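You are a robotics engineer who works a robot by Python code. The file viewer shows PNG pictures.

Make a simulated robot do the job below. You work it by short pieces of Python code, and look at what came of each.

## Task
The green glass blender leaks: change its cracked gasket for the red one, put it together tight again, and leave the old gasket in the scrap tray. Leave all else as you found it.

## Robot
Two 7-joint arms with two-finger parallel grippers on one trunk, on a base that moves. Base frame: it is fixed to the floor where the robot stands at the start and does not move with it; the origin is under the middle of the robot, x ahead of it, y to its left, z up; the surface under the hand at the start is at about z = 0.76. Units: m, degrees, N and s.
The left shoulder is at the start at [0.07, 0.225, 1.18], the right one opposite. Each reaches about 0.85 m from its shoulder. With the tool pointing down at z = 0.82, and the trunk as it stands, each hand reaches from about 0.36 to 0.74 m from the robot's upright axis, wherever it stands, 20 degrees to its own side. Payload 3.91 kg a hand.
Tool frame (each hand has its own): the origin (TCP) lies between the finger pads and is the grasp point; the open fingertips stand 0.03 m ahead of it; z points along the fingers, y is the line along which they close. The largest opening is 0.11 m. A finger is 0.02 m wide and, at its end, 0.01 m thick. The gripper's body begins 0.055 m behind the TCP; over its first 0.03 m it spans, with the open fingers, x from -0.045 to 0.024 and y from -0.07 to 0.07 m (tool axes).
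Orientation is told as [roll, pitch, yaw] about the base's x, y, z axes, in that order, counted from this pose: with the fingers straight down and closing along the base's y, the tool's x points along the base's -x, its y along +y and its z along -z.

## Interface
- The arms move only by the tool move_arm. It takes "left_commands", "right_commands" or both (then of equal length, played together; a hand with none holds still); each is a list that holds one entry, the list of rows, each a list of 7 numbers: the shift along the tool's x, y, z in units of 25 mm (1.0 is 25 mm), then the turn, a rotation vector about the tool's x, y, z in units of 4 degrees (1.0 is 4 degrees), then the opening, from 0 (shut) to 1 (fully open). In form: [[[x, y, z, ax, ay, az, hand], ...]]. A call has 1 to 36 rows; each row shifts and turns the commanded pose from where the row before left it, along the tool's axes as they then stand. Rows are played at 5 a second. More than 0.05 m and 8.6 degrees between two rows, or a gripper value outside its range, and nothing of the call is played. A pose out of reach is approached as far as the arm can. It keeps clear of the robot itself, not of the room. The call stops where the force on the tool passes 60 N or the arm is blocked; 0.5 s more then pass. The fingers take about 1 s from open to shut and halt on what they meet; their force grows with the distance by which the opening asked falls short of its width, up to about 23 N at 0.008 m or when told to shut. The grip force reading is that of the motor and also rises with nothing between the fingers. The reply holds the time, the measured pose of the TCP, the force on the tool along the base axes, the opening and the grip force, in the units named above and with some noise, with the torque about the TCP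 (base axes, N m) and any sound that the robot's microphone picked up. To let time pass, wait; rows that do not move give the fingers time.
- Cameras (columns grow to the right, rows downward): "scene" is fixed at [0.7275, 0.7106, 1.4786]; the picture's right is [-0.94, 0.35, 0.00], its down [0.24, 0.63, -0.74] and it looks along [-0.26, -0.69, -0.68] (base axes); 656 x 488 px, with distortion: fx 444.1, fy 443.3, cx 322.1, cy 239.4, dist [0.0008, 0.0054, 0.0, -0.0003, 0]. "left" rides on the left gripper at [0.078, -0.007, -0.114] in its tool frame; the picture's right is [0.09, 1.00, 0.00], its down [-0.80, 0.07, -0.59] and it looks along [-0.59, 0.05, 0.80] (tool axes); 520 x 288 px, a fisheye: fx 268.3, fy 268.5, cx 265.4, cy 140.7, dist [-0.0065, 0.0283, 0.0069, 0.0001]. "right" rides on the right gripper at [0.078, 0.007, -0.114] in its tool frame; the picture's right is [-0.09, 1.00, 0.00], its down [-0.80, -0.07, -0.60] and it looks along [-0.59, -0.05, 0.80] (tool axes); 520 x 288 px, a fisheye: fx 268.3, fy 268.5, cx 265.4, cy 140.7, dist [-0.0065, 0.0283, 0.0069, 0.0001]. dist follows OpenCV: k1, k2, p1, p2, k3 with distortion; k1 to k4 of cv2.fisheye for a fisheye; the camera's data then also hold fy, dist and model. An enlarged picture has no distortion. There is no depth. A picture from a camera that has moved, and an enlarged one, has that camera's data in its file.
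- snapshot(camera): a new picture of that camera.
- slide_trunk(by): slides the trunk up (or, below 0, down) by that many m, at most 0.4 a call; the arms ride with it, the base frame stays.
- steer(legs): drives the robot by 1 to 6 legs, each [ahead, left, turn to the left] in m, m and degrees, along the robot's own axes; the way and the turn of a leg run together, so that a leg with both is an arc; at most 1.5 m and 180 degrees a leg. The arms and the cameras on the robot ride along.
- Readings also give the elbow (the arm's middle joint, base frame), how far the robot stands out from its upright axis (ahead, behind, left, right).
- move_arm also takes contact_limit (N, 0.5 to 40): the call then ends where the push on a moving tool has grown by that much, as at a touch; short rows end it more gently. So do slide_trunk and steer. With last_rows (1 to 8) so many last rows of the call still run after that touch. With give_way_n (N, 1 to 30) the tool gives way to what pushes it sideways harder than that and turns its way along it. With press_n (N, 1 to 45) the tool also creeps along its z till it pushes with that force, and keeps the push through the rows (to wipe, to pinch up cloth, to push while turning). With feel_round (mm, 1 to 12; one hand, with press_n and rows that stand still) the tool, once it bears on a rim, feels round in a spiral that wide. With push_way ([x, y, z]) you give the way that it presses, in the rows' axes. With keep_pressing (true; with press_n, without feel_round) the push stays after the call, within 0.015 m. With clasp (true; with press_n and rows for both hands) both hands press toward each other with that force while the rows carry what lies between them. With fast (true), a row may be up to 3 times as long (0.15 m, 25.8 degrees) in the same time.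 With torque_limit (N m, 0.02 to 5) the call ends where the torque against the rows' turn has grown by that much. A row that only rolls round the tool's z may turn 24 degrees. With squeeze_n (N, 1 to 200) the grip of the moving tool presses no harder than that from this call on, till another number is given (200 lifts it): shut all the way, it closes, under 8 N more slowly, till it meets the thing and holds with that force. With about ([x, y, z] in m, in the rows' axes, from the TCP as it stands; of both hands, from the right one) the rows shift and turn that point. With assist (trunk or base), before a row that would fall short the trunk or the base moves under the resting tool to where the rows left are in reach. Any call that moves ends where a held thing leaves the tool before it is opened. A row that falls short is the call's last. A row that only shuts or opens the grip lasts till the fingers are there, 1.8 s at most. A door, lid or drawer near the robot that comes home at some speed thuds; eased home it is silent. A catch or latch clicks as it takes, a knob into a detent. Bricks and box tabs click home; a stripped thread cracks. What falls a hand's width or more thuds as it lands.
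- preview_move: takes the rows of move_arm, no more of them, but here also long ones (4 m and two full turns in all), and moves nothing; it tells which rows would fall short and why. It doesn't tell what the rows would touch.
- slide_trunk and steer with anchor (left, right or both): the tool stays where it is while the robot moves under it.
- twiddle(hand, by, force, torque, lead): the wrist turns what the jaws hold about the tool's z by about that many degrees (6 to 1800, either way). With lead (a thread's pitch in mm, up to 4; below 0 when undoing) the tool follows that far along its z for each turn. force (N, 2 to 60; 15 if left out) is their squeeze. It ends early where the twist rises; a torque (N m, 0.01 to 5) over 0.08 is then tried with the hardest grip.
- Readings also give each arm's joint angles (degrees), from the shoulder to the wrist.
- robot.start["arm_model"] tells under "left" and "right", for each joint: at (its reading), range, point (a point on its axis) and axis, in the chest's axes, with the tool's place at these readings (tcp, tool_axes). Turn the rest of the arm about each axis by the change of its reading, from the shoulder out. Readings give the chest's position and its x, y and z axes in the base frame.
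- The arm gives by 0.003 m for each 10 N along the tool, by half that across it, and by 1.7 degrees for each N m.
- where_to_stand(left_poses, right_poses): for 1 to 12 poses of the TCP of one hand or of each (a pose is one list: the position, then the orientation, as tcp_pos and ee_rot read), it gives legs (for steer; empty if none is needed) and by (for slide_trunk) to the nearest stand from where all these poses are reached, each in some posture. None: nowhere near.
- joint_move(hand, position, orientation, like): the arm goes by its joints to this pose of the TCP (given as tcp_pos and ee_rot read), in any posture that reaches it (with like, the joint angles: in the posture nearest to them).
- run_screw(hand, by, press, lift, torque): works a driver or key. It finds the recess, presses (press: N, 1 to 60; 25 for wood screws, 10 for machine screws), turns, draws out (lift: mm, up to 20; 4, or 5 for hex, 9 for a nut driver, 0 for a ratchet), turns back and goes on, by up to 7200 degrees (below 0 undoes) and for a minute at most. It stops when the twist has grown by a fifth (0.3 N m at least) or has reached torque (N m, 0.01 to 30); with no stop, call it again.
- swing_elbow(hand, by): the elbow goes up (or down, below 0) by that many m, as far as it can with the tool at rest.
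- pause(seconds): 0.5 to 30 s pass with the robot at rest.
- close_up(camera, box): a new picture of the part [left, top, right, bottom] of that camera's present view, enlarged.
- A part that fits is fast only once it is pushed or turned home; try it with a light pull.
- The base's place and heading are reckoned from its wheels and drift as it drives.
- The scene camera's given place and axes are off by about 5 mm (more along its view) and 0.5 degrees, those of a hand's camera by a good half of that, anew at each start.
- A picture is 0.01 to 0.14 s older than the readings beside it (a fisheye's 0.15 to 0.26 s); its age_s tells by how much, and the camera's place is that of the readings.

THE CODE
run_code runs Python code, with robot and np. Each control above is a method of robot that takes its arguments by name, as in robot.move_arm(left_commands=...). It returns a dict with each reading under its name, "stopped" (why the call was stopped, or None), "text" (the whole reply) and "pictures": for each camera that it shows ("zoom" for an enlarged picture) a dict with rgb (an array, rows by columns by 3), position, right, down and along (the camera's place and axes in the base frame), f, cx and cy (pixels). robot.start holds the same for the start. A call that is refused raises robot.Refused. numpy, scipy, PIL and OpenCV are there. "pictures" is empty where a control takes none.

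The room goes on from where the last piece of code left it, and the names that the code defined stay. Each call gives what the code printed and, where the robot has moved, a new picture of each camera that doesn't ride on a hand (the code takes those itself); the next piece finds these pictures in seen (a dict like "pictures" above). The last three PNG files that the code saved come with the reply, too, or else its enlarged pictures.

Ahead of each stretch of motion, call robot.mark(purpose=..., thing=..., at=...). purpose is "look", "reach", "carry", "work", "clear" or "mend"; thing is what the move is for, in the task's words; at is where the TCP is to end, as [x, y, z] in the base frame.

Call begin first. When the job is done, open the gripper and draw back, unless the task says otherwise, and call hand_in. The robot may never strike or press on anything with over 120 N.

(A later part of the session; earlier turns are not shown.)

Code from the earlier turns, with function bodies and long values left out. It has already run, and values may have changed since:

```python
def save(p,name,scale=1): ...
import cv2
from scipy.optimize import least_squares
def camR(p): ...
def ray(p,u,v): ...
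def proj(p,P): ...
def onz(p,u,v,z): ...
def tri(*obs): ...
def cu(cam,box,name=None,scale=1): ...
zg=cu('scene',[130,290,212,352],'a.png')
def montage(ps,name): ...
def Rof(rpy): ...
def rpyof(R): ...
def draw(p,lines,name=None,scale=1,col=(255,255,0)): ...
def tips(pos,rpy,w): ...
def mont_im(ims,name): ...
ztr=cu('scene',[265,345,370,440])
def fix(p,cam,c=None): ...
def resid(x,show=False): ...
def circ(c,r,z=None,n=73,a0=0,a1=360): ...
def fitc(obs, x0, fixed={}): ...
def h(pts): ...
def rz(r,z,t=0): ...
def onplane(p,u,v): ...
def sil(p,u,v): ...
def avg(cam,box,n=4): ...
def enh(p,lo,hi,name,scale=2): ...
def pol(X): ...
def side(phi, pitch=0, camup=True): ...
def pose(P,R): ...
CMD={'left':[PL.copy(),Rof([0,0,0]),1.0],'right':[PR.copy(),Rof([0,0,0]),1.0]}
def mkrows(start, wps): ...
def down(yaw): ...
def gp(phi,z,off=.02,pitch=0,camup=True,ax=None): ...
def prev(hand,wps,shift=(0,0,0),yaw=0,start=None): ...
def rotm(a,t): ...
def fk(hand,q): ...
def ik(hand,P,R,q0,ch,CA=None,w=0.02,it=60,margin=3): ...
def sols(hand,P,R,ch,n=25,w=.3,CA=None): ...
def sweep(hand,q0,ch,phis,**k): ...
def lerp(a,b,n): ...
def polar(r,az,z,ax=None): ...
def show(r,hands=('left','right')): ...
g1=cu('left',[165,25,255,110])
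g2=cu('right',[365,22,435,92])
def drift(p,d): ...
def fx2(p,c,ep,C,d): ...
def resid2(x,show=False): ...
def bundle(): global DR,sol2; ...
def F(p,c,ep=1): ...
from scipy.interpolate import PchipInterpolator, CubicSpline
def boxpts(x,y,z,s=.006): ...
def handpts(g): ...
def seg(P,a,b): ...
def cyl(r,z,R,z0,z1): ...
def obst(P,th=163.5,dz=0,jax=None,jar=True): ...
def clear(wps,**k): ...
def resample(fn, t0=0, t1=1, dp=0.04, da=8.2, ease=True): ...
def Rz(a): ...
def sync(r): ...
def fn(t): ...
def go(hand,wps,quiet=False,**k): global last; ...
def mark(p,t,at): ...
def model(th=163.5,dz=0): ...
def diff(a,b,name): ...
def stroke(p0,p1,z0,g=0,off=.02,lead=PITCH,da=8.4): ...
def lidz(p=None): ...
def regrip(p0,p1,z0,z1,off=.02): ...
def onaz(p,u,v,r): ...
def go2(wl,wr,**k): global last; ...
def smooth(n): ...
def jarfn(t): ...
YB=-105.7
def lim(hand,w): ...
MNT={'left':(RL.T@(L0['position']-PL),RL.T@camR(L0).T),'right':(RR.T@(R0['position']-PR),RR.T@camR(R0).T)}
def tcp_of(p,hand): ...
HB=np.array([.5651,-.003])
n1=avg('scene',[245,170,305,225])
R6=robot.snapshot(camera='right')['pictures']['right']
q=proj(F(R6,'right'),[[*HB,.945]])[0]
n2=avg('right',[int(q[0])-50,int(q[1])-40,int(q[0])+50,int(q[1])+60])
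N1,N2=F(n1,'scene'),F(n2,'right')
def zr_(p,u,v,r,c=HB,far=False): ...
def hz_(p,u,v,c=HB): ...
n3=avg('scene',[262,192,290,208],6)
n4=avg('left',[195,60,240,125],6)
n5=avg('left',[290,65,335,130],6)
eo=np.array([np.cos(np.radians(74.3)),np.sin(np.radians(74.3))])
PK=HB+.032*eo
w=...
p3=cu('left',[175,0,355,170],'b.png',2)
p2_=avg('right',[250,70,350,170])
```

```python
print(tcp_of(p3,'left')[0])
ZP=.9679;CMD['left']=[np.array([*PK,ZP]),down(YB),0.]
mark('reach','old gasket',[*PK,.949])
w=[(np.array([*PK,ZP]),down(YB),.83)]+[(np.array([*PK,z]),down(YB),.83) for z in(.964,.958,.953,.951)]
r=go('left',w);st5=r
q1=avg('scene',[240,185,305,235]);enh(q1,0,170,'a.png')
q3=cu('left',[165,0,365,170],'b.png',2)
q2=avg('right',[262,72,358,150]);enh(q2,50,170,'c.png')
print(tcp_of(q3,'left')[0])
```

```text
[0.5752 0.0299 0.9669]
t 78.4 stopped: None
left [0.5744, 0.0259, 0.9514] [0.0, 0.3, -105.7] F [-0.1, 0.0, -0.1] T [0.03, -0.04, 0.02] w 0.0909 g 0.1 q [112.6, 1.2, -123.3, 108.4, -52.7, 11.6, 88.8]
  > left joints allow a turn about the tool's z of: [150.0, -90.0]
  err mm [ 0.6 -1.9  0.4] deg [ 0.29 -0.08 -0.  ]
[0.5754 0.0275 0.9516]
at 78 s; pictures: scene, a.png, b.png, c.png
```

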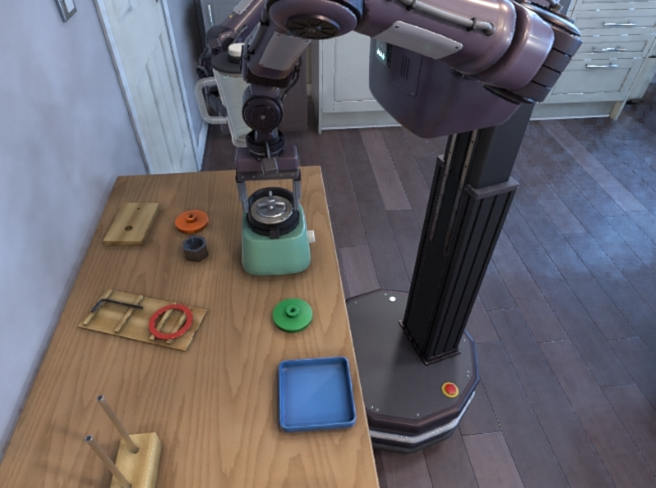

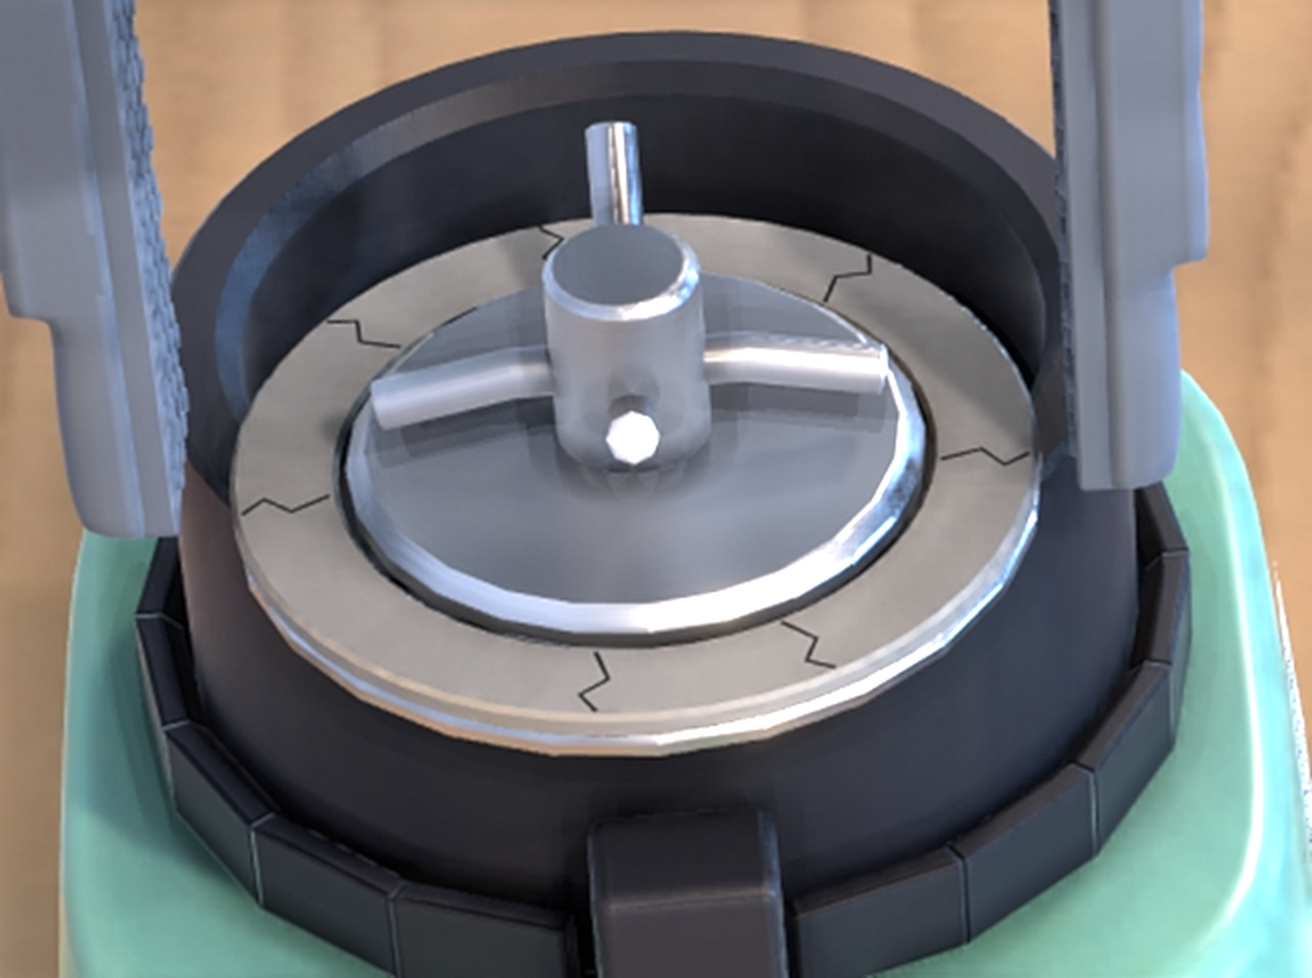

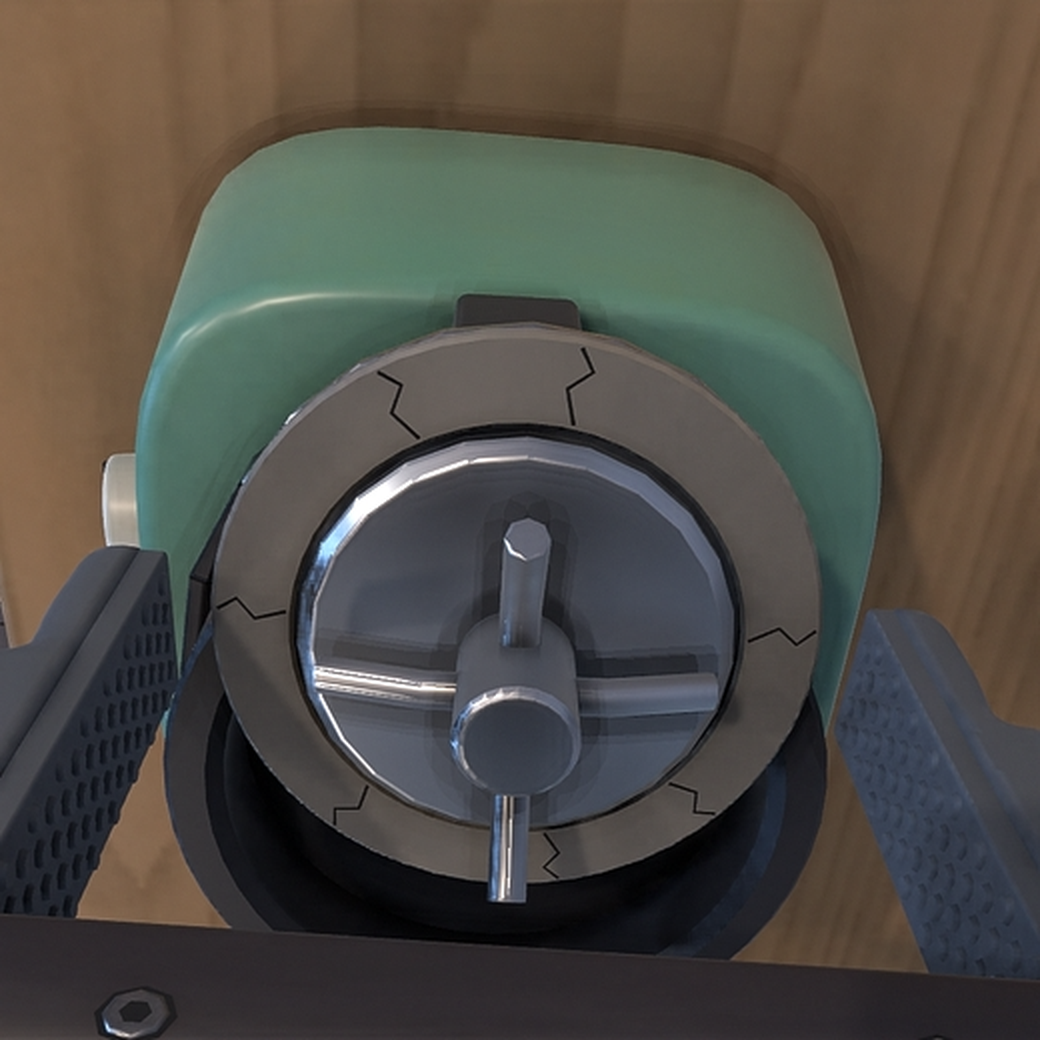

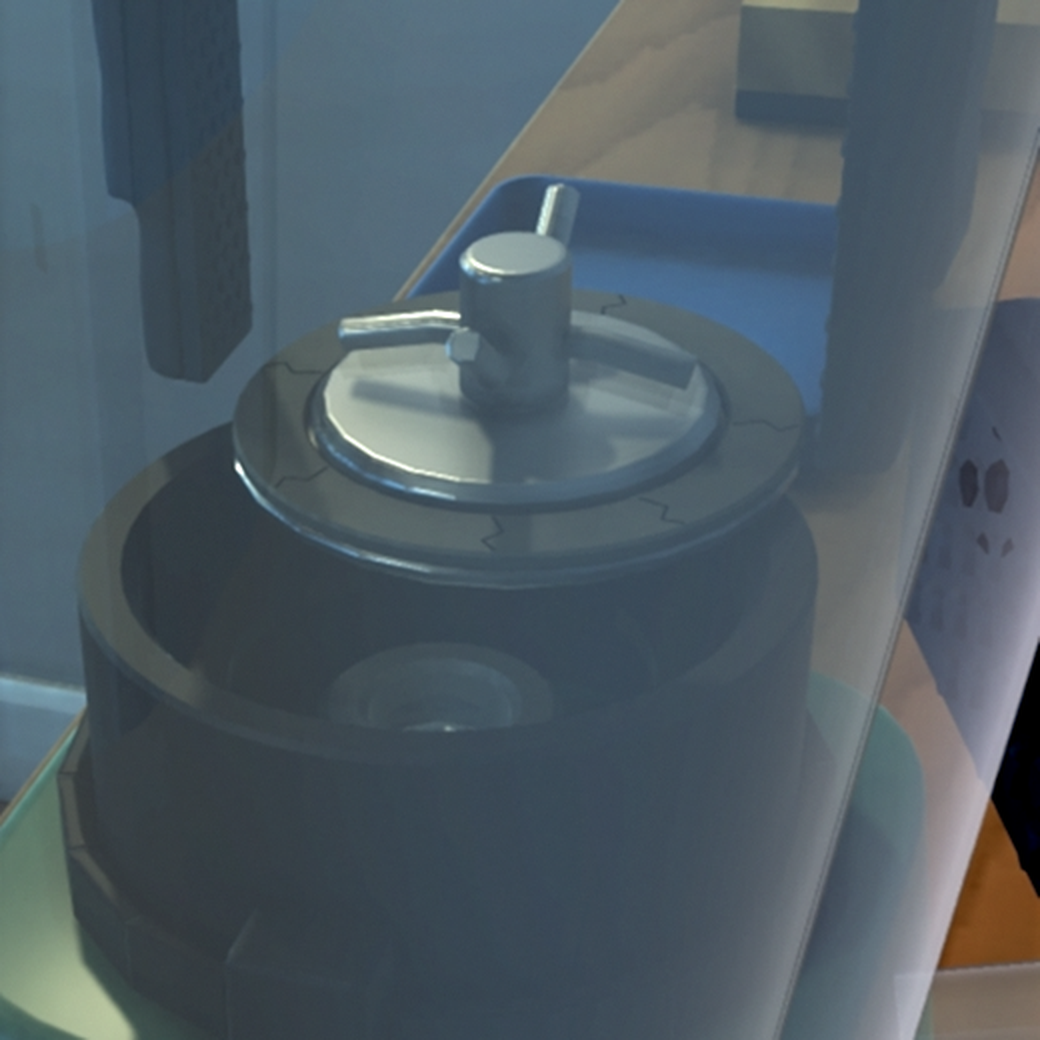

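```python
Q=[F(q1,'scene'),F(q3,'left'),F(q2,'right')]
cr=[[(941,459),(286,612),(321,372)],[(1029,456),(217,607),(272,365)],[(329,496),(748,641),(733,425)],[(242,514),(816,632),(797,427)],[(826,301),(367,787),(326,467)],[(400,347),(670,785),(639,498)],[(596,653),(573,424),(602,315)]]
def f_(o):
    o=np.r_[0,0,o].reshape(3,2);r=[]
    for c in cr:
        ob=[(Q[i],c[i][0]/2+o[i,0],c[i][1]/2+o[i,1]) for i in range(3)];X,_=tri(*ob)
        for p,u,v in ob: r+=list(proj(p,X)[0]-[u,v])
    return np.r_[r,o.ravel()*.02]
s=least_squares(f_,np.zeros(4));o=np.r_[0,0,s.x].reshape(3,2);print(o,np.std(s.fun))
def T3(c): return tri(*[(Q[i],c[i][0]/2+o[i,0],c[i][1]/2+o[i,1]) for i in range(3) if c[i]])
G=np.array([T3(c)[0] for c in cr]);print(G)
A=np.c_[G[:,:2]-PK,np.ones(len(G))];pl=np.linalg.lstsq(A,G[:,2],rcond=None)[0];print('plane',pl)
for nm,c in[('-x front',[(1083,489),(166,552),(252,333)]),('-x front SR',[(1083,489),None,(252,333)]),('-x rear',[None,(177,684),(207,382)]),('+x front',[(174,536),(873,611),None])]:
    X,e=T3(c);print(nm,X,e,'above gasket top mm',((X[2]-np.r_[X[:2]-PK,1]@pl)*1000).round(2))
```

```text
[[ 0.      0.    ]
 [-6.1233  0.7447]
 [-9.3753  6.6899]] 0.4591570497619975
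[[ 0.5431  0.0366  0.9188]
 [ 0.5347  0.0392  0.9188]
 [ 0.6044  0.0208  0.9189]
 [ 0.6136  0.0205  0.9188]
 [ 0.5466  0.0069  0.9189]
 [ 0.5912 -0.001   0.919 ]
 [ 0.5854  0.055   0.9194]]
plane [0.0026 0.0051 0.919 ]
-x front [0.531  0.048  0.9198] [0.0002, 0.0002, 0.0001] above gasket top mm 0.9
-x front SR [0.5311 0.0476 0.9199] [0.0, 0.0] above gasket top mm 0.92
-x rear [0.5261 0.0297 0.9207] [0.0003, 0.0003] above gasket top mm 1.87
+x front [0.6212 0.0229 0.9199] [0.0002, 0.0002] above gasket top mm 0.9
at 78 s; pictures: none, as the robot has not moved
```

```python
PG=PK+np.array([-.0004,0])
mark('reach','old gasket',[*PG,.9478])
r=go('left',[(np.array([*PG,.9478]),down(YB),.83),(np.array([*PG,.9478]),down(YB),0)],squeeze_n=5)
s0=cu('scene',[240,185,305,235]);diff(q1,s0,'a.png')
```

```text
t 79.8 stopped: None
left [0.5731, 0.0274, 0.9474] [0.1, 0.0, -105.7] F [1.1, 0.0, 1.5] T [0.02, 0.02, 0.02] w 0.0837 g 4.1 q [112.1, 1.4, -123.5, 108.4, -52.4, 11.2, 88.5]
  > left joints allow a turn about the tool's z of: [150.0, -90.0]
  err mm [-0.3 -0.4 -0.4] deg [-0.03 -0.1   0.  ]
at 80 s; pictures: scene, a.png
```

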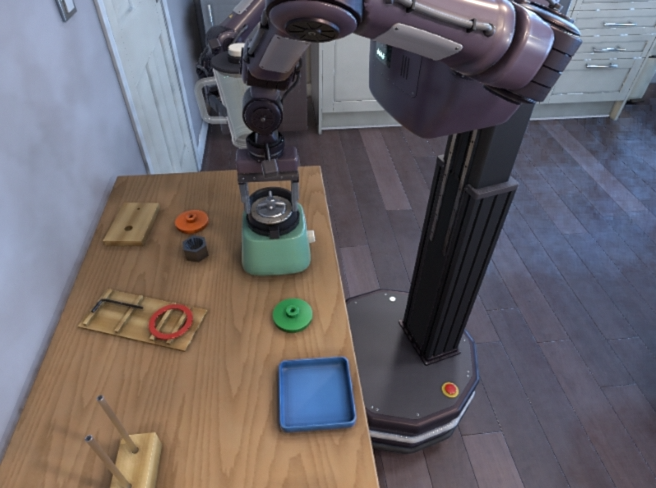

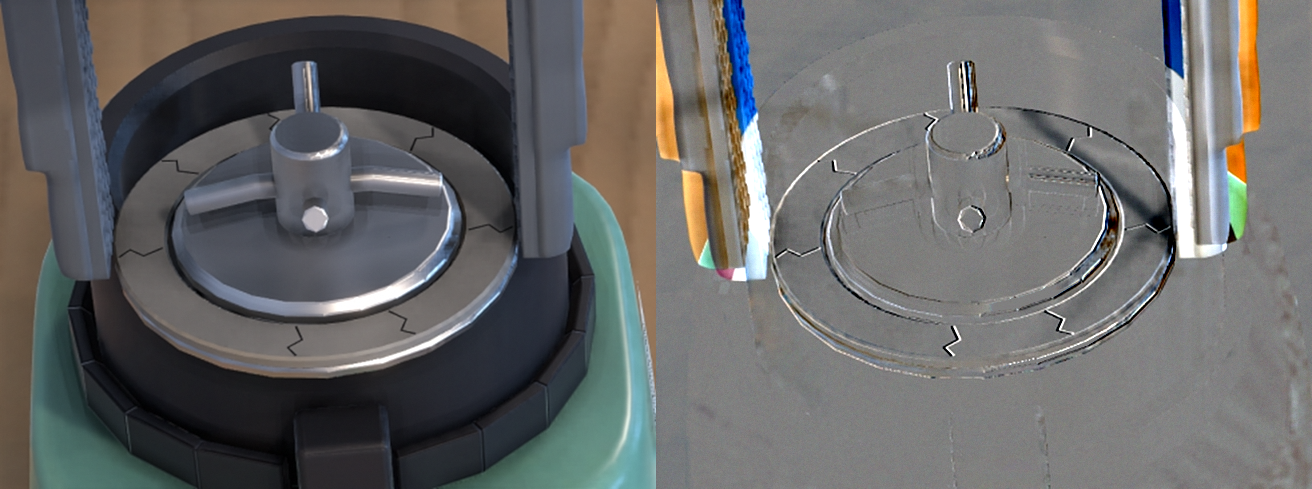

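```python
mark('carry','old gasket',[.60,.375,.80])
r=go('left',[(np.array([*PG,z]),down(YB),0) for z in(.949,.9505,.9518)])
s1=cu('scene',[240,185,305,235]);diff(s0,s1,'a.png')
s2=avg('right',[262,72,358,150]);enh(s2,50,170,'c.png')
```

```text
t 80.8 stopped: None
left [0.5721, 0.0273, 0.9517] [0.1, 0.0, -105.7] F [0.1, -0.2, -0.5] T [-0.02, 0.01, -0.06] w 0.0837 g 3.9 q [112.6, 1.7, -123.1, 108.8, -52.7, 11.5, 88.7]
  > left joints allow a turn about the tool's z of: [150.0, -90.0]
  err mm [-1.3 -0.5 -0.1] deg [-0.03 -0.1   0.  ]
at 81 s; pictures: scene, a.png, c.png
```

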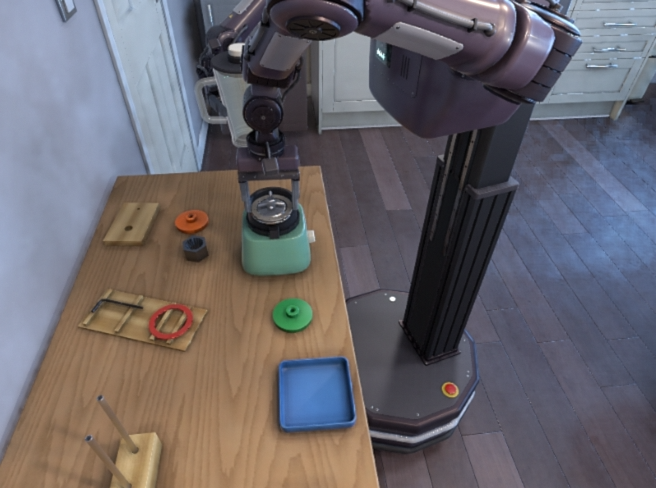

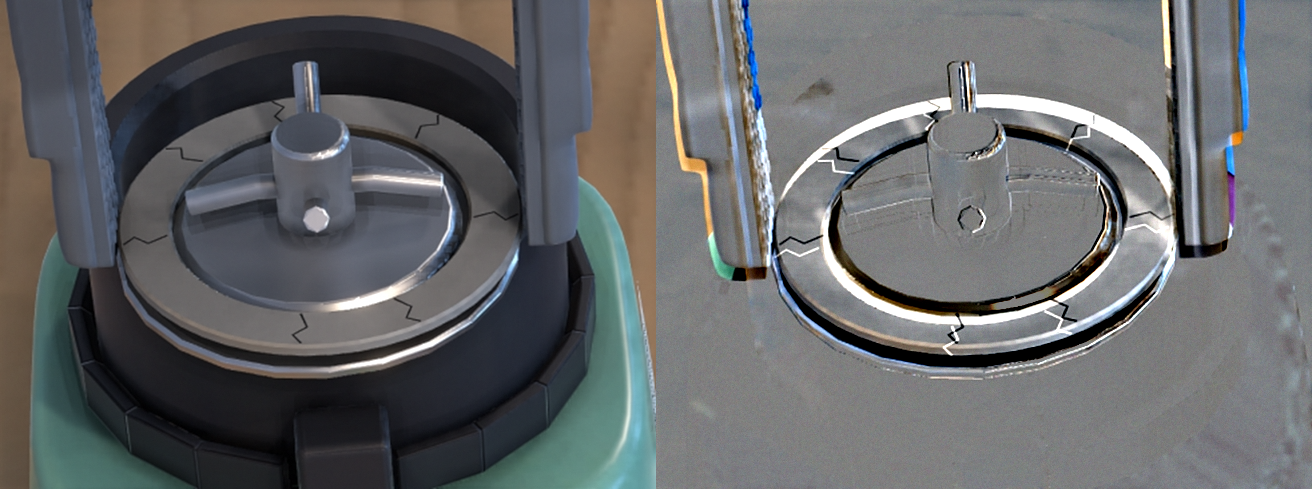

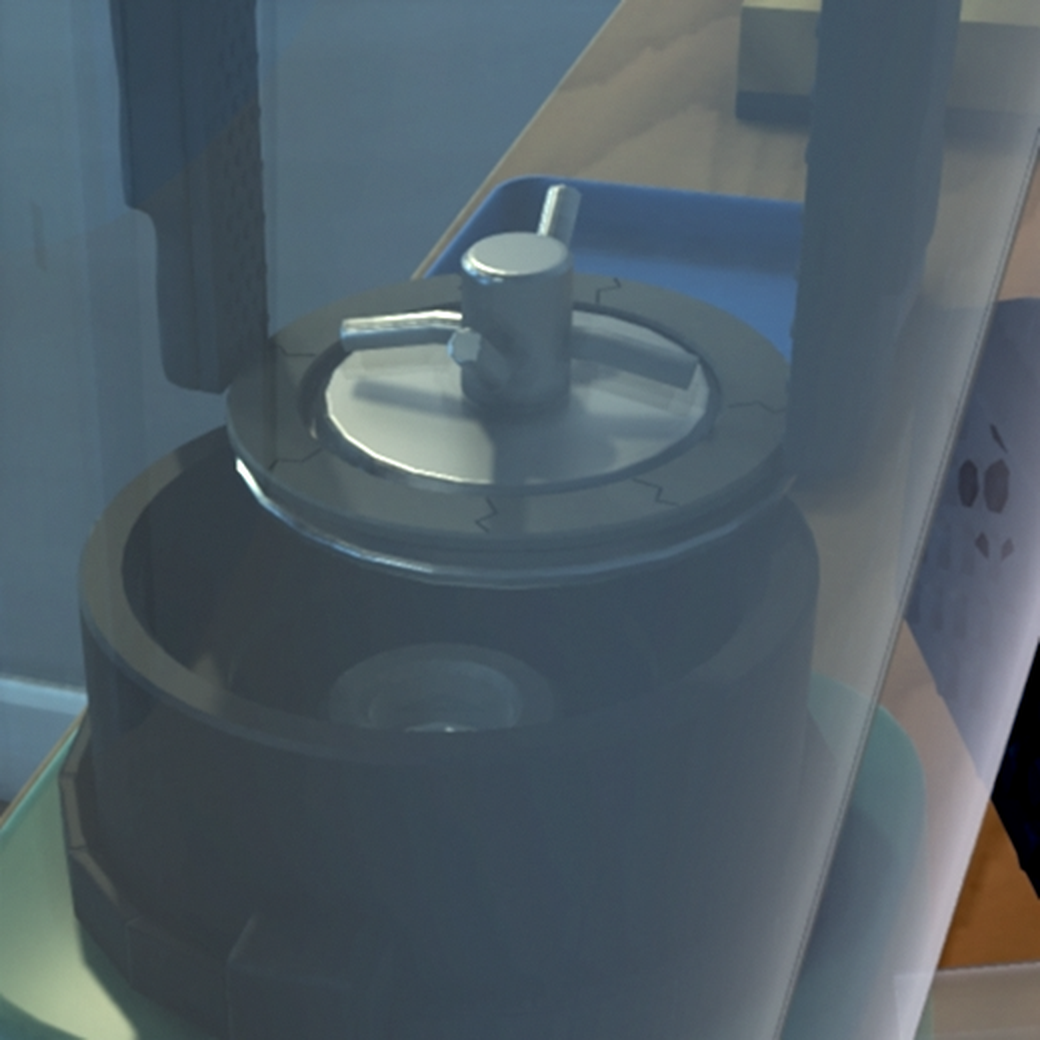

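```python
Zt=F(ztr,'scene');tc=np.array([onz(Zt,u,v,.78) for u,v in[(137,88),(474,65),(519,392),(142,416)]]);print(tc,tc.mean(0))
TC=tc.mean(0)[:2]
def path(key,ts=None,**k):
    key=np.array(key,float)
    if ts is None:
        d=np.r_[0,np.cumsum(np.maximum(np.linalg.norm(np.diff(key[:,:3],axis=0),axis=1),.004)**.7)];ts=d/d[-1]
    sp=PchipInterpolator(ts,key);return lambda t:(sp(t)[:3],down(sp(t)[3]),float(sp(t)[4]))
def flow(fn,n,e0=True,e1=True):
    ts=np.linspace(0,1,400);P=np.array([fn(t)[0] for t in ts]);s=np.r_[0,np.cumsum(np.linalg.norm(np.diff(P,axis=0),axis=1)+1e-7)]
    u=smooth(n) if (e0 and e1) else (np.sin(np.arange(1,n+1)/n*np.pi/2) if e1 else np.arange(1,n+1)/n)
    return [fn(np.interp(x*s[-1],s,ts)) for x in u]
fn=path([[*PG,.9518,YB,0],[PG[0]+.0007,PG[1],.966,YB,0],[PG[0]+.0007,PG[1],.985,YB,0],[.577,.06,1.0,-108,0],[.59,.2,.965,-121,0],[TC[0],TC[1]-.025,.865,-133,0],[*TC,.825,-135,0],[*TC,.803,-135,0]])
w=flow(fn,26);print(lim('left',w),prev('left',w)['text'],np.array([x[0] for x in w[:6]]))
mark('carry','old gasket',[*TC,.795])
r=go('left',w)
t1=cu('scene',[255,325,385,445],'a.png',2);t2=robot.snapshot(camera='left')['pictures']['left'];save(t2,'b.png',2)
```

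```text
[[0.6408 0.2875 0.78  ]
 [0.5262 0.3201 0.78  ]
 [0.5586 0.4341 0.78  ]
 [0.6727 0.3998 0.78  ]] [0.5996 0.3604 0.78  ]
(np.float64(0.0263), np.float64(2.33)) every row is in reach [[0.5735 0.0278 0.9538]
 [0.5739 0.0278 0.9595]
 [0.5741 0.0278 0.9686]
 [0.5741 0.0278 0.9808]
 [0.5747 0.0348 0.9928]
 [0.5762 0.0511 0.999 ]]
t 87.1 stopped: None
left [0.5992, 0.3596, 0.8038] [0.0, -0.1, -134.9] F [0.0, 0.0, 0.2] T [0.01, 0.02, 0.02] w 0.0837 g 4.1 q [80.1, 59.8, -119.7, 101.0, -52.8, -11.8, -6.3]
  > left joints allow a turn about the tool's z of: [170.0, -180.0]
  err mm [-0.4 -0.8  0.8] deg [-0.07  0.07  0.1 ]
at 87 s; pictures: scene, a.png, b.png
```

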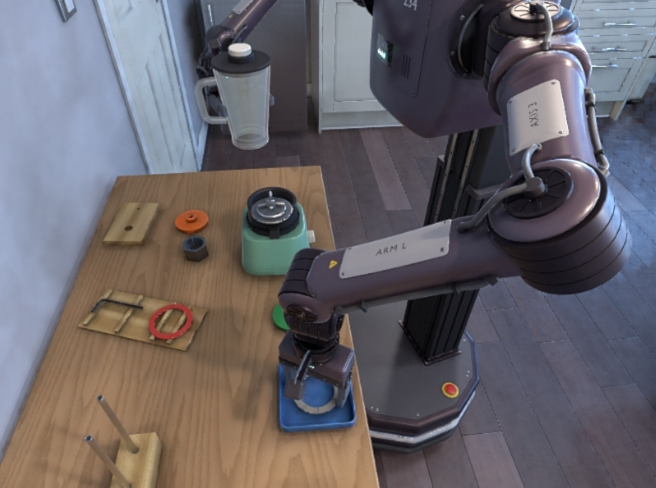

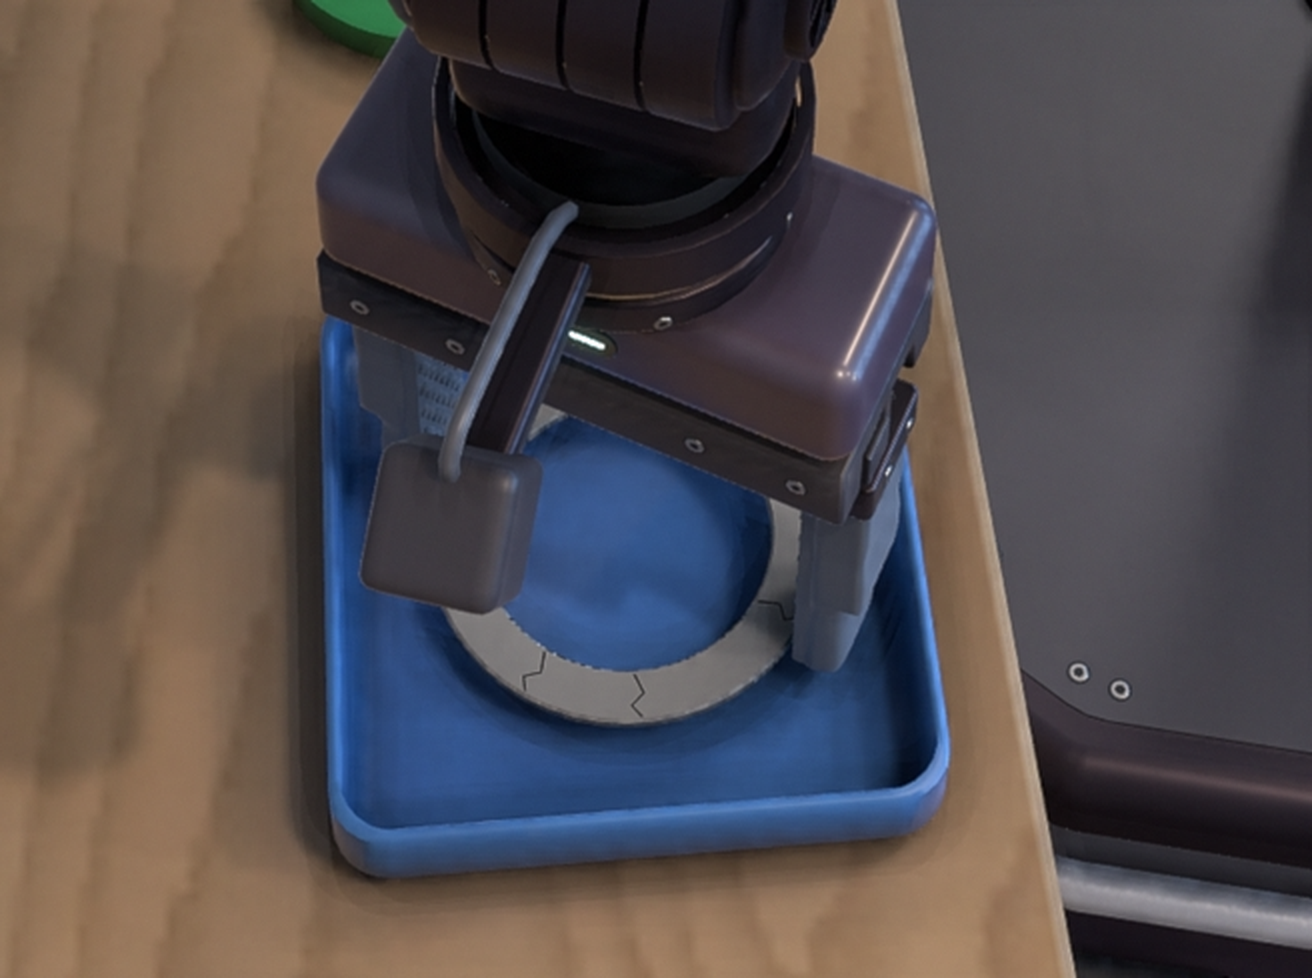

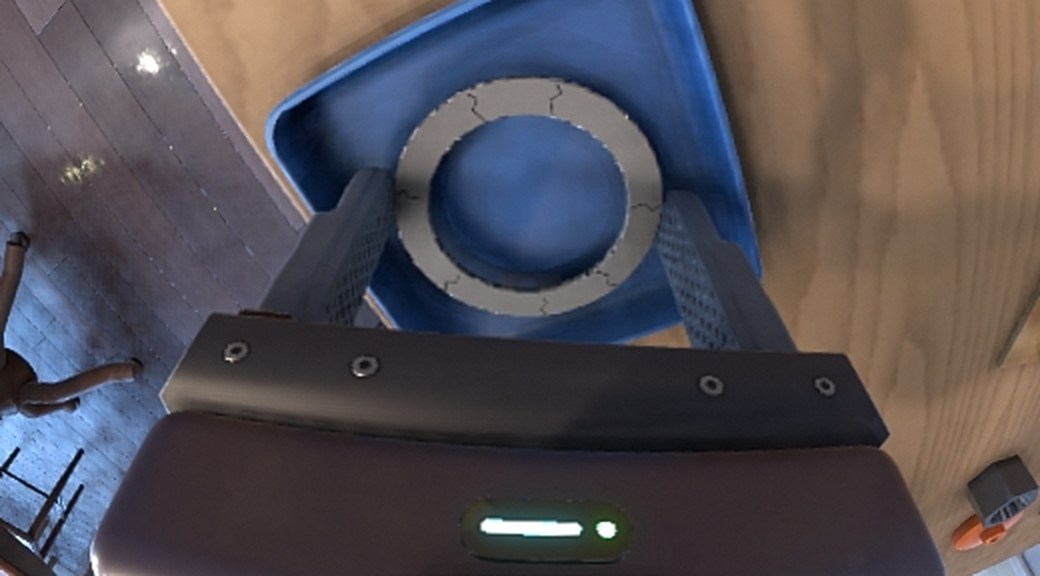

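```python
G1,G2,Zg=F(g1,'left'),F(g2,'right'),F(zg,'scene')
def redpts(p,inner=False):
    a=p['rgb'].astype(float);m=((a[...,0]>1.9*a[...,1])&(a[...,0]>70)).astype('uint8')
    m=cv2.morphologyEx(m,cv2.MORPH_OPEN,np.ones((3,3)));cs,hi=cv2.findContours(m,cv2.RETR_CCOMP,cv2.CHAIN_APPROX_NONE)
    cs=sorted(cs,key=cv2.contourArea)[::-1];c=cs[1 if inner else 0][:,0];return [tuple(x) for x in c[::max(1,len(c)//40)]]
print(fitc([(G1,redpts(g1)),(G2,redpts(g2)),(Zg,redpts(zg))],[.81,.12,.777,.0415]),fitc([(G1,redpts(g1,1)),(G2,redpts(g2,1)),(Zg,redpts(zg,1))],[.81,.12,.777,.0305]))
RG=fitc([(G1,redpts(g1)),(G2,redpts(g2)),(Zg,redpts(zg))],[.81,.12,.777,.0415])[0][:2]
mark('carry','old gasket',[*TC,.795])
r=go('left',[(np.array([*TC,z]),down(-135),0) for z in(.7995,.797,.7955,.7945)],contact_limit=3)
CMD['left'][0][:2]=TC;CMD['left'][1]=down(-135)
z0=CMD['left'][0][2]
mark('clear','old gasket',[*TC,.83])
r=go('left',[(np.array([*TC,z0]),down(-135),.83)],squeeze_n=10)
YR=-124.7
fn=path([[*TC,z0,-135,.83],[*TC,.82,-135,.83],[TC[0]+.02,TC[1]-.02,.85,-134,.84],[.71,.24,.868,-130,.86],[RG[0]-.01,RG[1]+.012,.855,-125,.87],[*RG,.832,YR,.87]])
w=flow(fn,20);print(lim('left',w),prev('left',w+[(np.array([*RG,.80]),down(YR),.87)])['text'])
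```

```text
(array([0.815 , 0.1229, 0.777 , 0.042 ]), 0.00049) (array([0.8149, 0.1229, 0.7769, 0.0305]), 0.00048)
t 88.1 stopped: None
left [0.5974, 0.3603, 0.7946] [-0.1, -0.1, -134.9] F [-0.9, 0.4, -0.3] T [-0.02, -0.01, 0.02] w 0.0837 g 3.8 q [80.8, 58.7, -122.3, 100.2, -50.8, -11.4, -6.1]
  > left joints allow a turn about the tool's z of: [170.0, -180.0]
  err mm [-2.2 -0.1  0.1] deg [-0.    0.14  0.1 ]
t 88.9 stopped: None
left [0.5976, 0.3598, 0.7951] [-0.1, -0.1, -134.9] F [0.0, -0.3, -0.4] T [0.02, -0.01, 0.02] w 0.0914 g 0.1 q [80.9, 58.6, -122.2, 100.2, -51.0, -11.3, -6.0]
  > left joints allow a turn about the tool's z of: [170.0, -180.0]
  err mm [-2.  -0.6  0.6] deg [-0.    0.14  0.1 ]
(np.float64(0.0281), np.float64(0.98)) every row is in reach
at 89 s; pictures: scene
```

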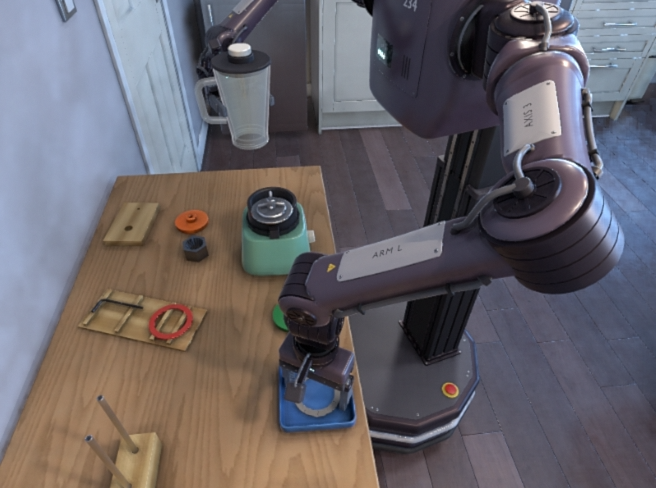

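```python
mark('reach','red gasket',[*RG,.803])
r=go('left',w);show(r,('right',))
u1=cu('left',[180,5,350,165],'a.png',2);U1=F(u1,'left')
print(tcp_of(u1,'left')[0],fitc([(U1,redpts(u1,1))],[*RG,.777,.0305],{2:.777}),fitc([(U1,redpts(u1,1)),(Zg,redpts(zg,1))],[*RG,.777,.0305]))
u2=cu('scene',[255,335,385,445],'b.png')
```

```text
t 93.7 stopped: None
left [0.8169, 0.1206, 0.8304] [-0.3, 0.0, -124.7] F [0.0, 0.4, -0.4] T [-0.03, -0.01, 0.01] w 0.0957 g 0.0 q [76.8, -6.0, -117.1, 25.5, -66.1, 16.4, 3.6]
  > left joints allow a turn about the tool's z of: [200.0, -200.0]
  err mm [ 1.9 -2.3 -1.6] deg [ 0.17  0.25 -0.  ]
t 93.7 stopped: None
right [0.5576, -0.2288, 1.0319] [55.4, 90.0, -24.7] F [0.4, 0.1, -10.6] T [-0.1, 0.05, 0.03] w 0.1018 g 23.3 q [94.7, 84.0, -130.6, 98.5, -23.7, 84.6, -149.7]
  > left joints allow a turn about the tool's z of: [200.0, -200.0]
[0.8193 0.1217 0.8307] (array([0.8177, 0.1221, 0.777 , 0.0301]), 0.00018) (array([0.8162, 0.1202, 0.773 , 0.0306]), 0.00051)
at 94 s; pictures: scene, a.png, b.png
```

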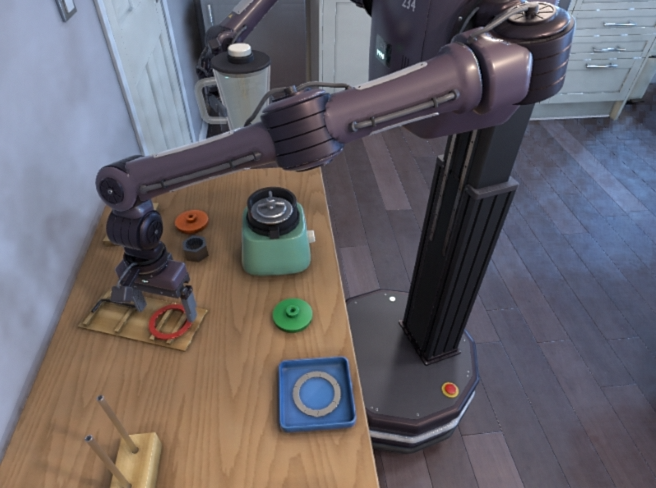

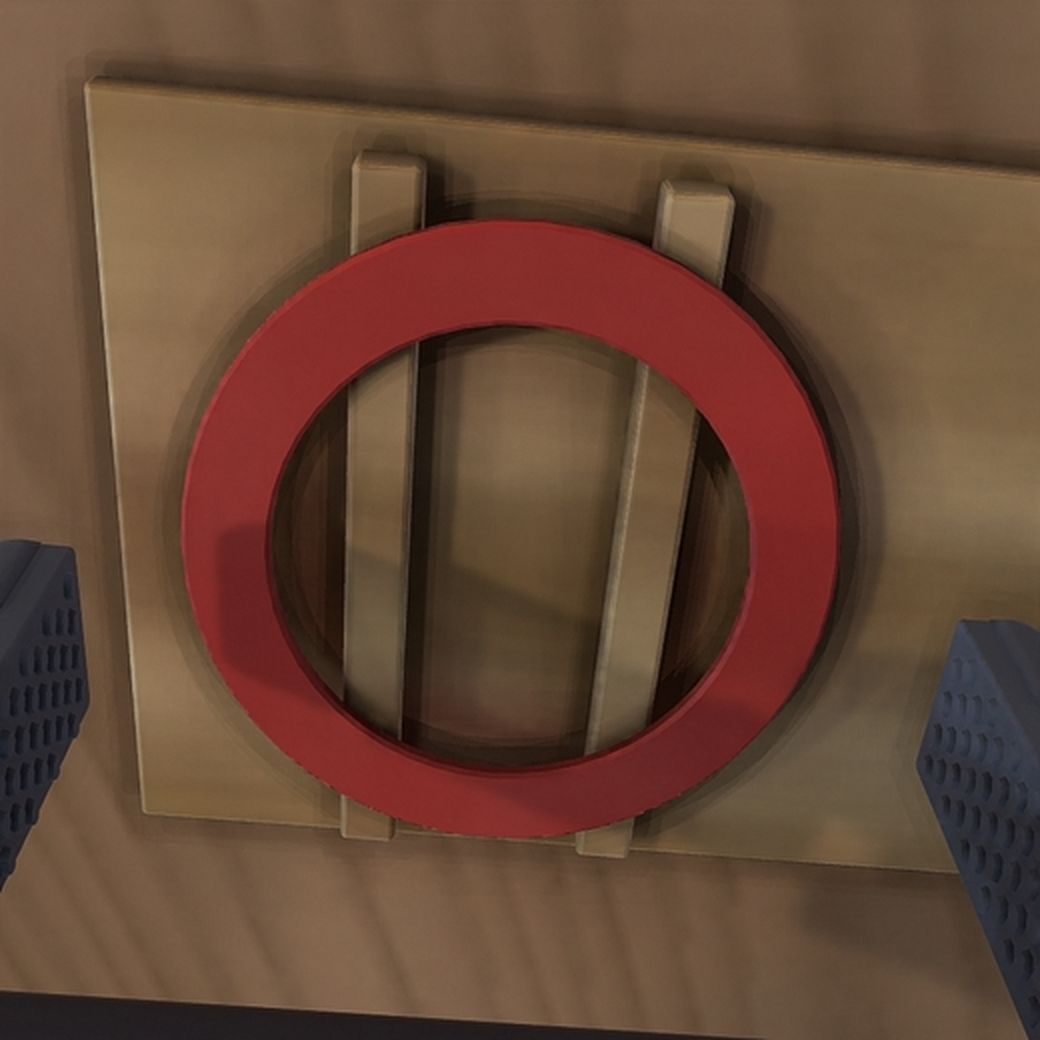

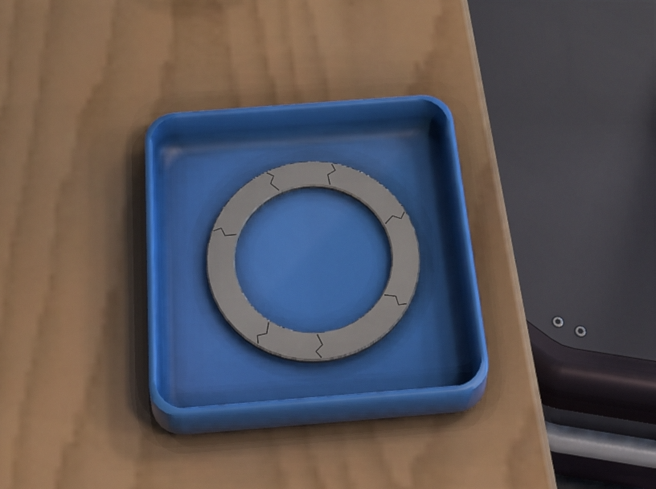

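```python
def toolcam(p,hand='left'):
    # the picture's camera in a frame with the TCP at the origin and z up (hand taken as pointing straight down, yaw 0)
    t,Rm=MNT[hand];R=down(0);q=dict(p);q['position']=R@t;Rc=R@Rm;q['right'],q['down'],q['along']=Rc[:,0],Rc[:,1],Rc[:,2]
    return fix(q,hand)
oldpts=h([(212,590),(250,465),(330,378),(440,336),(530,330),(640,352),(750,430),(810,540),(820,620),(790,750),(690,850),(540,884),(400,862),(290,790),(230,700)])
print('old',fitc([(toolcam(q3),oldpts)],[0,0,-.031,.042],{2:-.0309}))
ro=fitc([(toolcam(q3),oldpts)],[0,0,-.031,.042],{2:-.0309})[0][3]
print('red',fitc([(toolcam(u1),redpts(u1))],[0,0,-.055,ro],{3:ro}),fitc([(toolcam(u1),redpts(u1))],[0,0,-.055,.042],{3:.042}))
```

```text
old (array([ 0.0018,  0.0001, -0.0309,  0.0417]), 0.00077)
red (array([ 0.0019, -0.0011, -0.0566,  0.0417]), 0.00021) (array([ 0.0025, -0.001 , -0.0579,  0.042 ]), 0.00021)
at 94 s; pictures: none, as the robot has not moved
```

```python
RG2=RG+(down(YR)@[0,-.0011,0])[:2]
mark('reach','red gasket',[*RG2,.8013])
w=[(np.array([*RG2,z]),down(YR),g) for z,g in[(.826,.86),(.816,.85),(.808,.84),(.803,.83),(.8013,.83)]]
print(prev('left',w)['text'])
r=go('left',w,contact_limit=5)
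assert not r['stopped']
r=go('left',[(np.array([*RG2,.8013]),down(YR),0)],squeeze_n=6)
u3=cu('left',[165,0,365,170],'a.png',2)
print('red',fitc([(toolcam(u3),redpts(u3))],[0,0,-.028,ro],{3:ro}))
u4=cu('scene',[130,280,220,355],'b.png',2)
```

```text
every row is in reach
t 95.6 stopped: None
left [0.8142, 0.1216, 0.799] [-0.3, 0.1, -124.7] F [-0.1, 0.0, -0.5] T [0.01, 0.01, 0.02] w 0.0919 g 0.0 q [72.7, -11.7, -132.8, 17.0, -58.4, 29.4, 9.3]
  > left joints allow a turn about the tool's z of: [200.0, -160.0]
  err mm [ 0.1 -1.9 -2.3] deg [0.25 0.19 0.  ]
t 97.1 stopped: None
left [0.8143, 0.1219, 0.7985] [-0.3, 0.2, -124.7] F [0.5, -0.7, 0.2] T [0.0, -0.01, 0.0] w 0.0837 g 6.0 q [72.5, -11.9, -132.9, 16.7, -58.4, 29.4, 9.2]
  > left joints allow a turn about the tool's z of: [200.0, -160.0]
  err mm [ 0.2 -1.6 -2.8] deg [0.34 0.13 0.  ]
red (array([ 0.011 , -0.0003, -0.0393,  0.0417]), 0.00584)
at 97 s; pictures: scene, a.png, b.png
```

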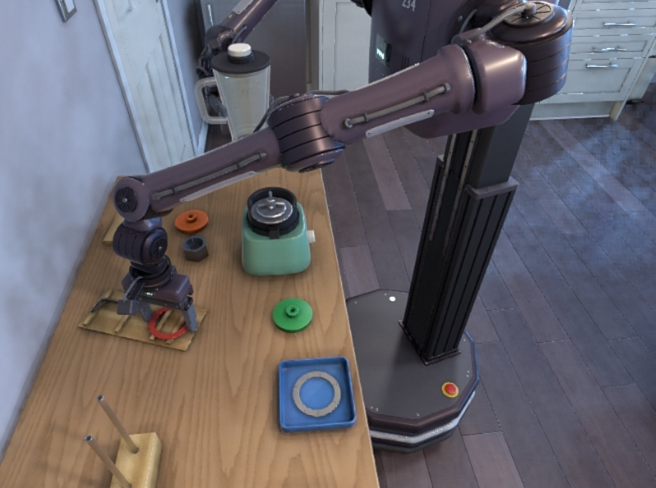

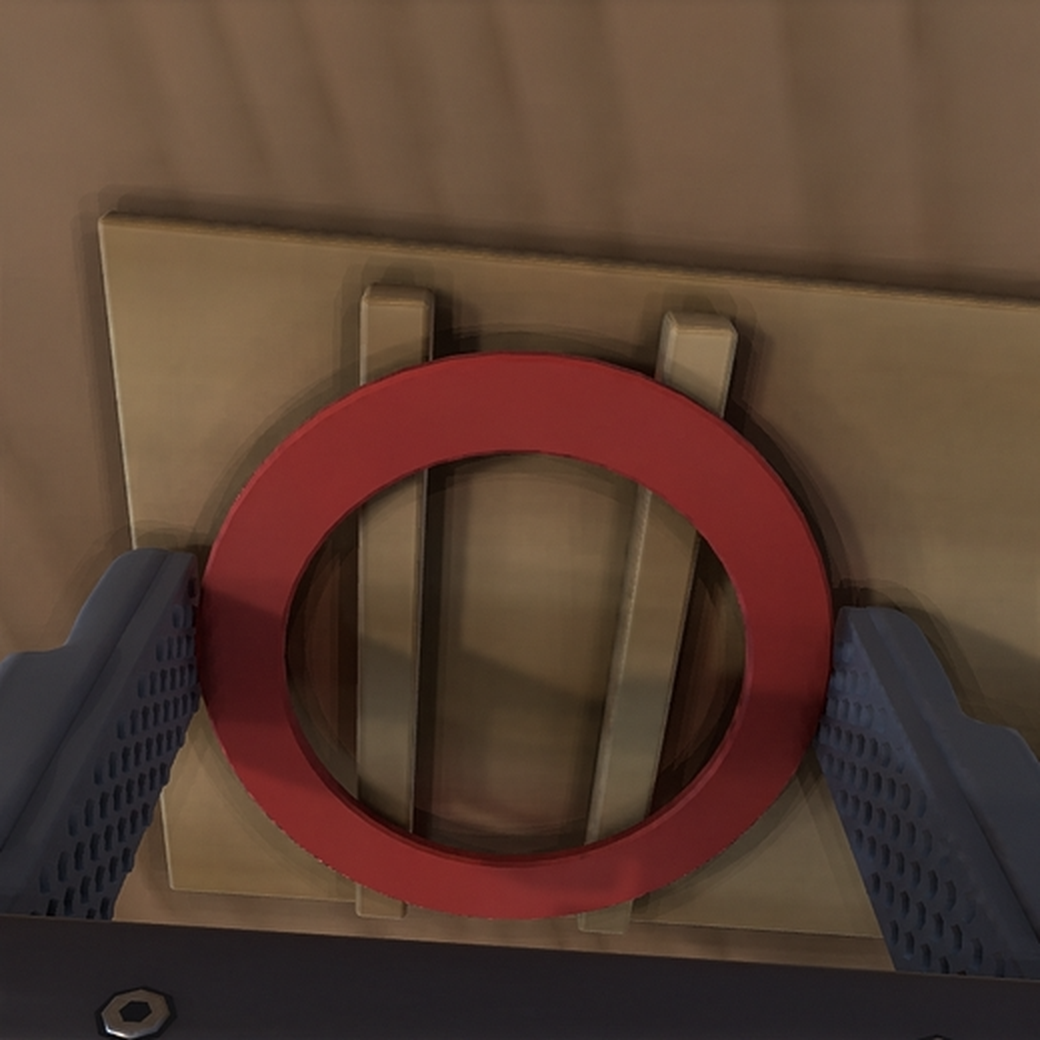

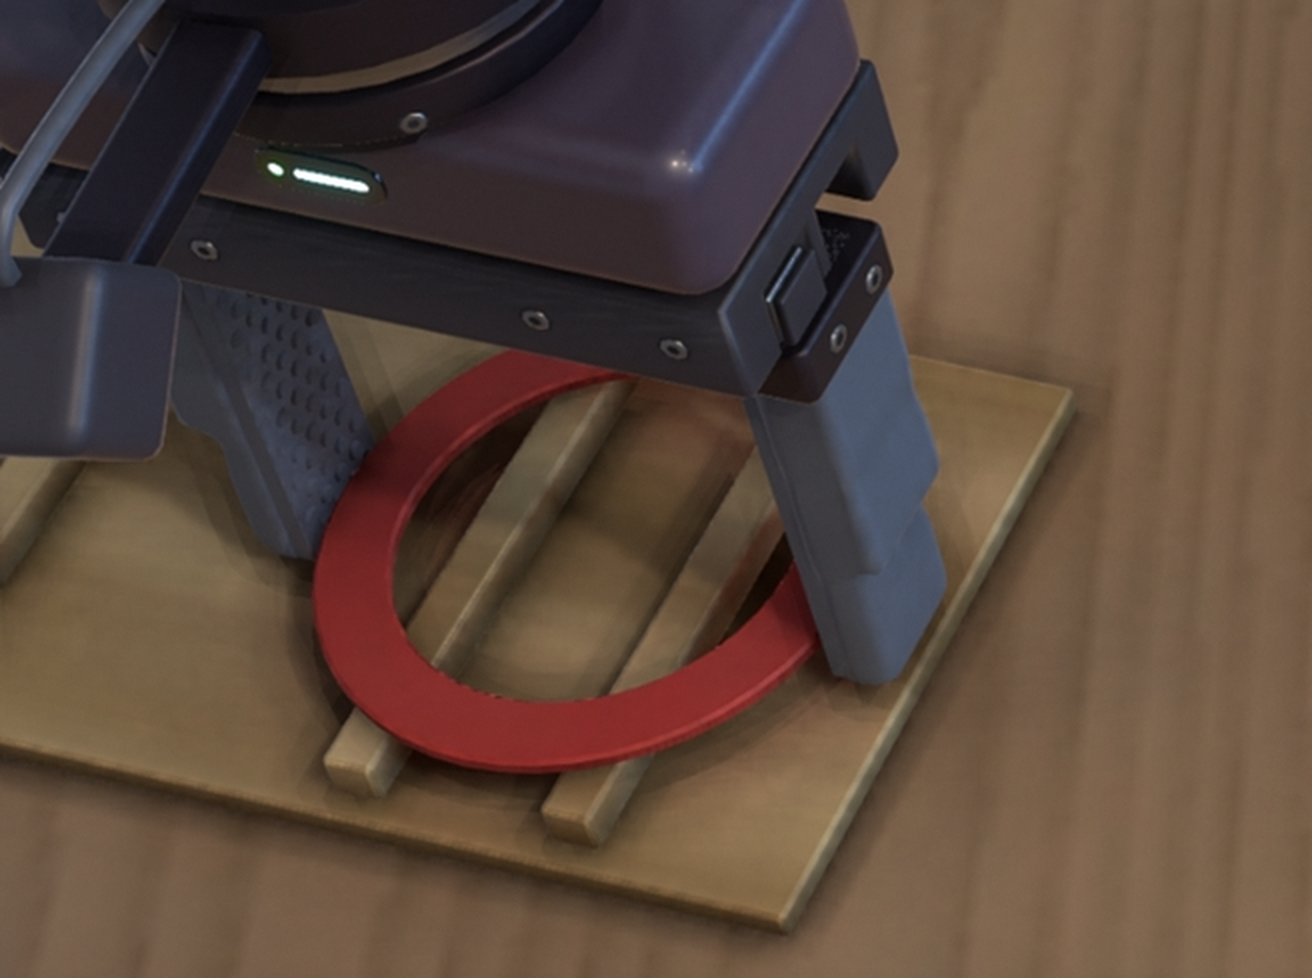

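```python
fn=path([[*RG2,.8013,YR,0],[*RG2,.825,YR,0],[.775,.11,.90,-121,0],[.68,.075,.985,-113,0],[.60,.04,1.0,-107,0],[*PG,.984,YB,0]])
w=flow(fn,24);print(lim('left',w),prev('left',w)['text'],clear(w,jar=False))
mark('carry','red gasket',[*PG,.95])
r=go('left',w)
v1=cu('left',[165,0,365,170],'a.png',2)
v2=cu('scene',[235,170,315,240],'b.png',2)
v3=avg('right',[255,50,360,150]);enh(v3,50,170,'c.png')
```

```text
(np.float64(0.0229), np.float64(1.53)) every row is in reach {('fing', 'table'): (0.0132, 0)}
t 102.3 stopped: None
left [0.5726, 0.0275, 0.9847] [-0.1, 0.1, -105.6] F [-0.6, -0.4, 0.6] T [0.02, -0.02, -0.04] w 0.0837 g 6.5 q [104.2, 8.4, -109.0, 108.4, -69.7, 8.0, 83.6]
  > left joints allow a turn about the tool's z of: [270.0, -90.0]
  err mm [-0.8 -0.3  0.7] deg [0.12 0.07 0.1 ]
at 102 s; pictures: scene, a.png, b.png, c.png
```

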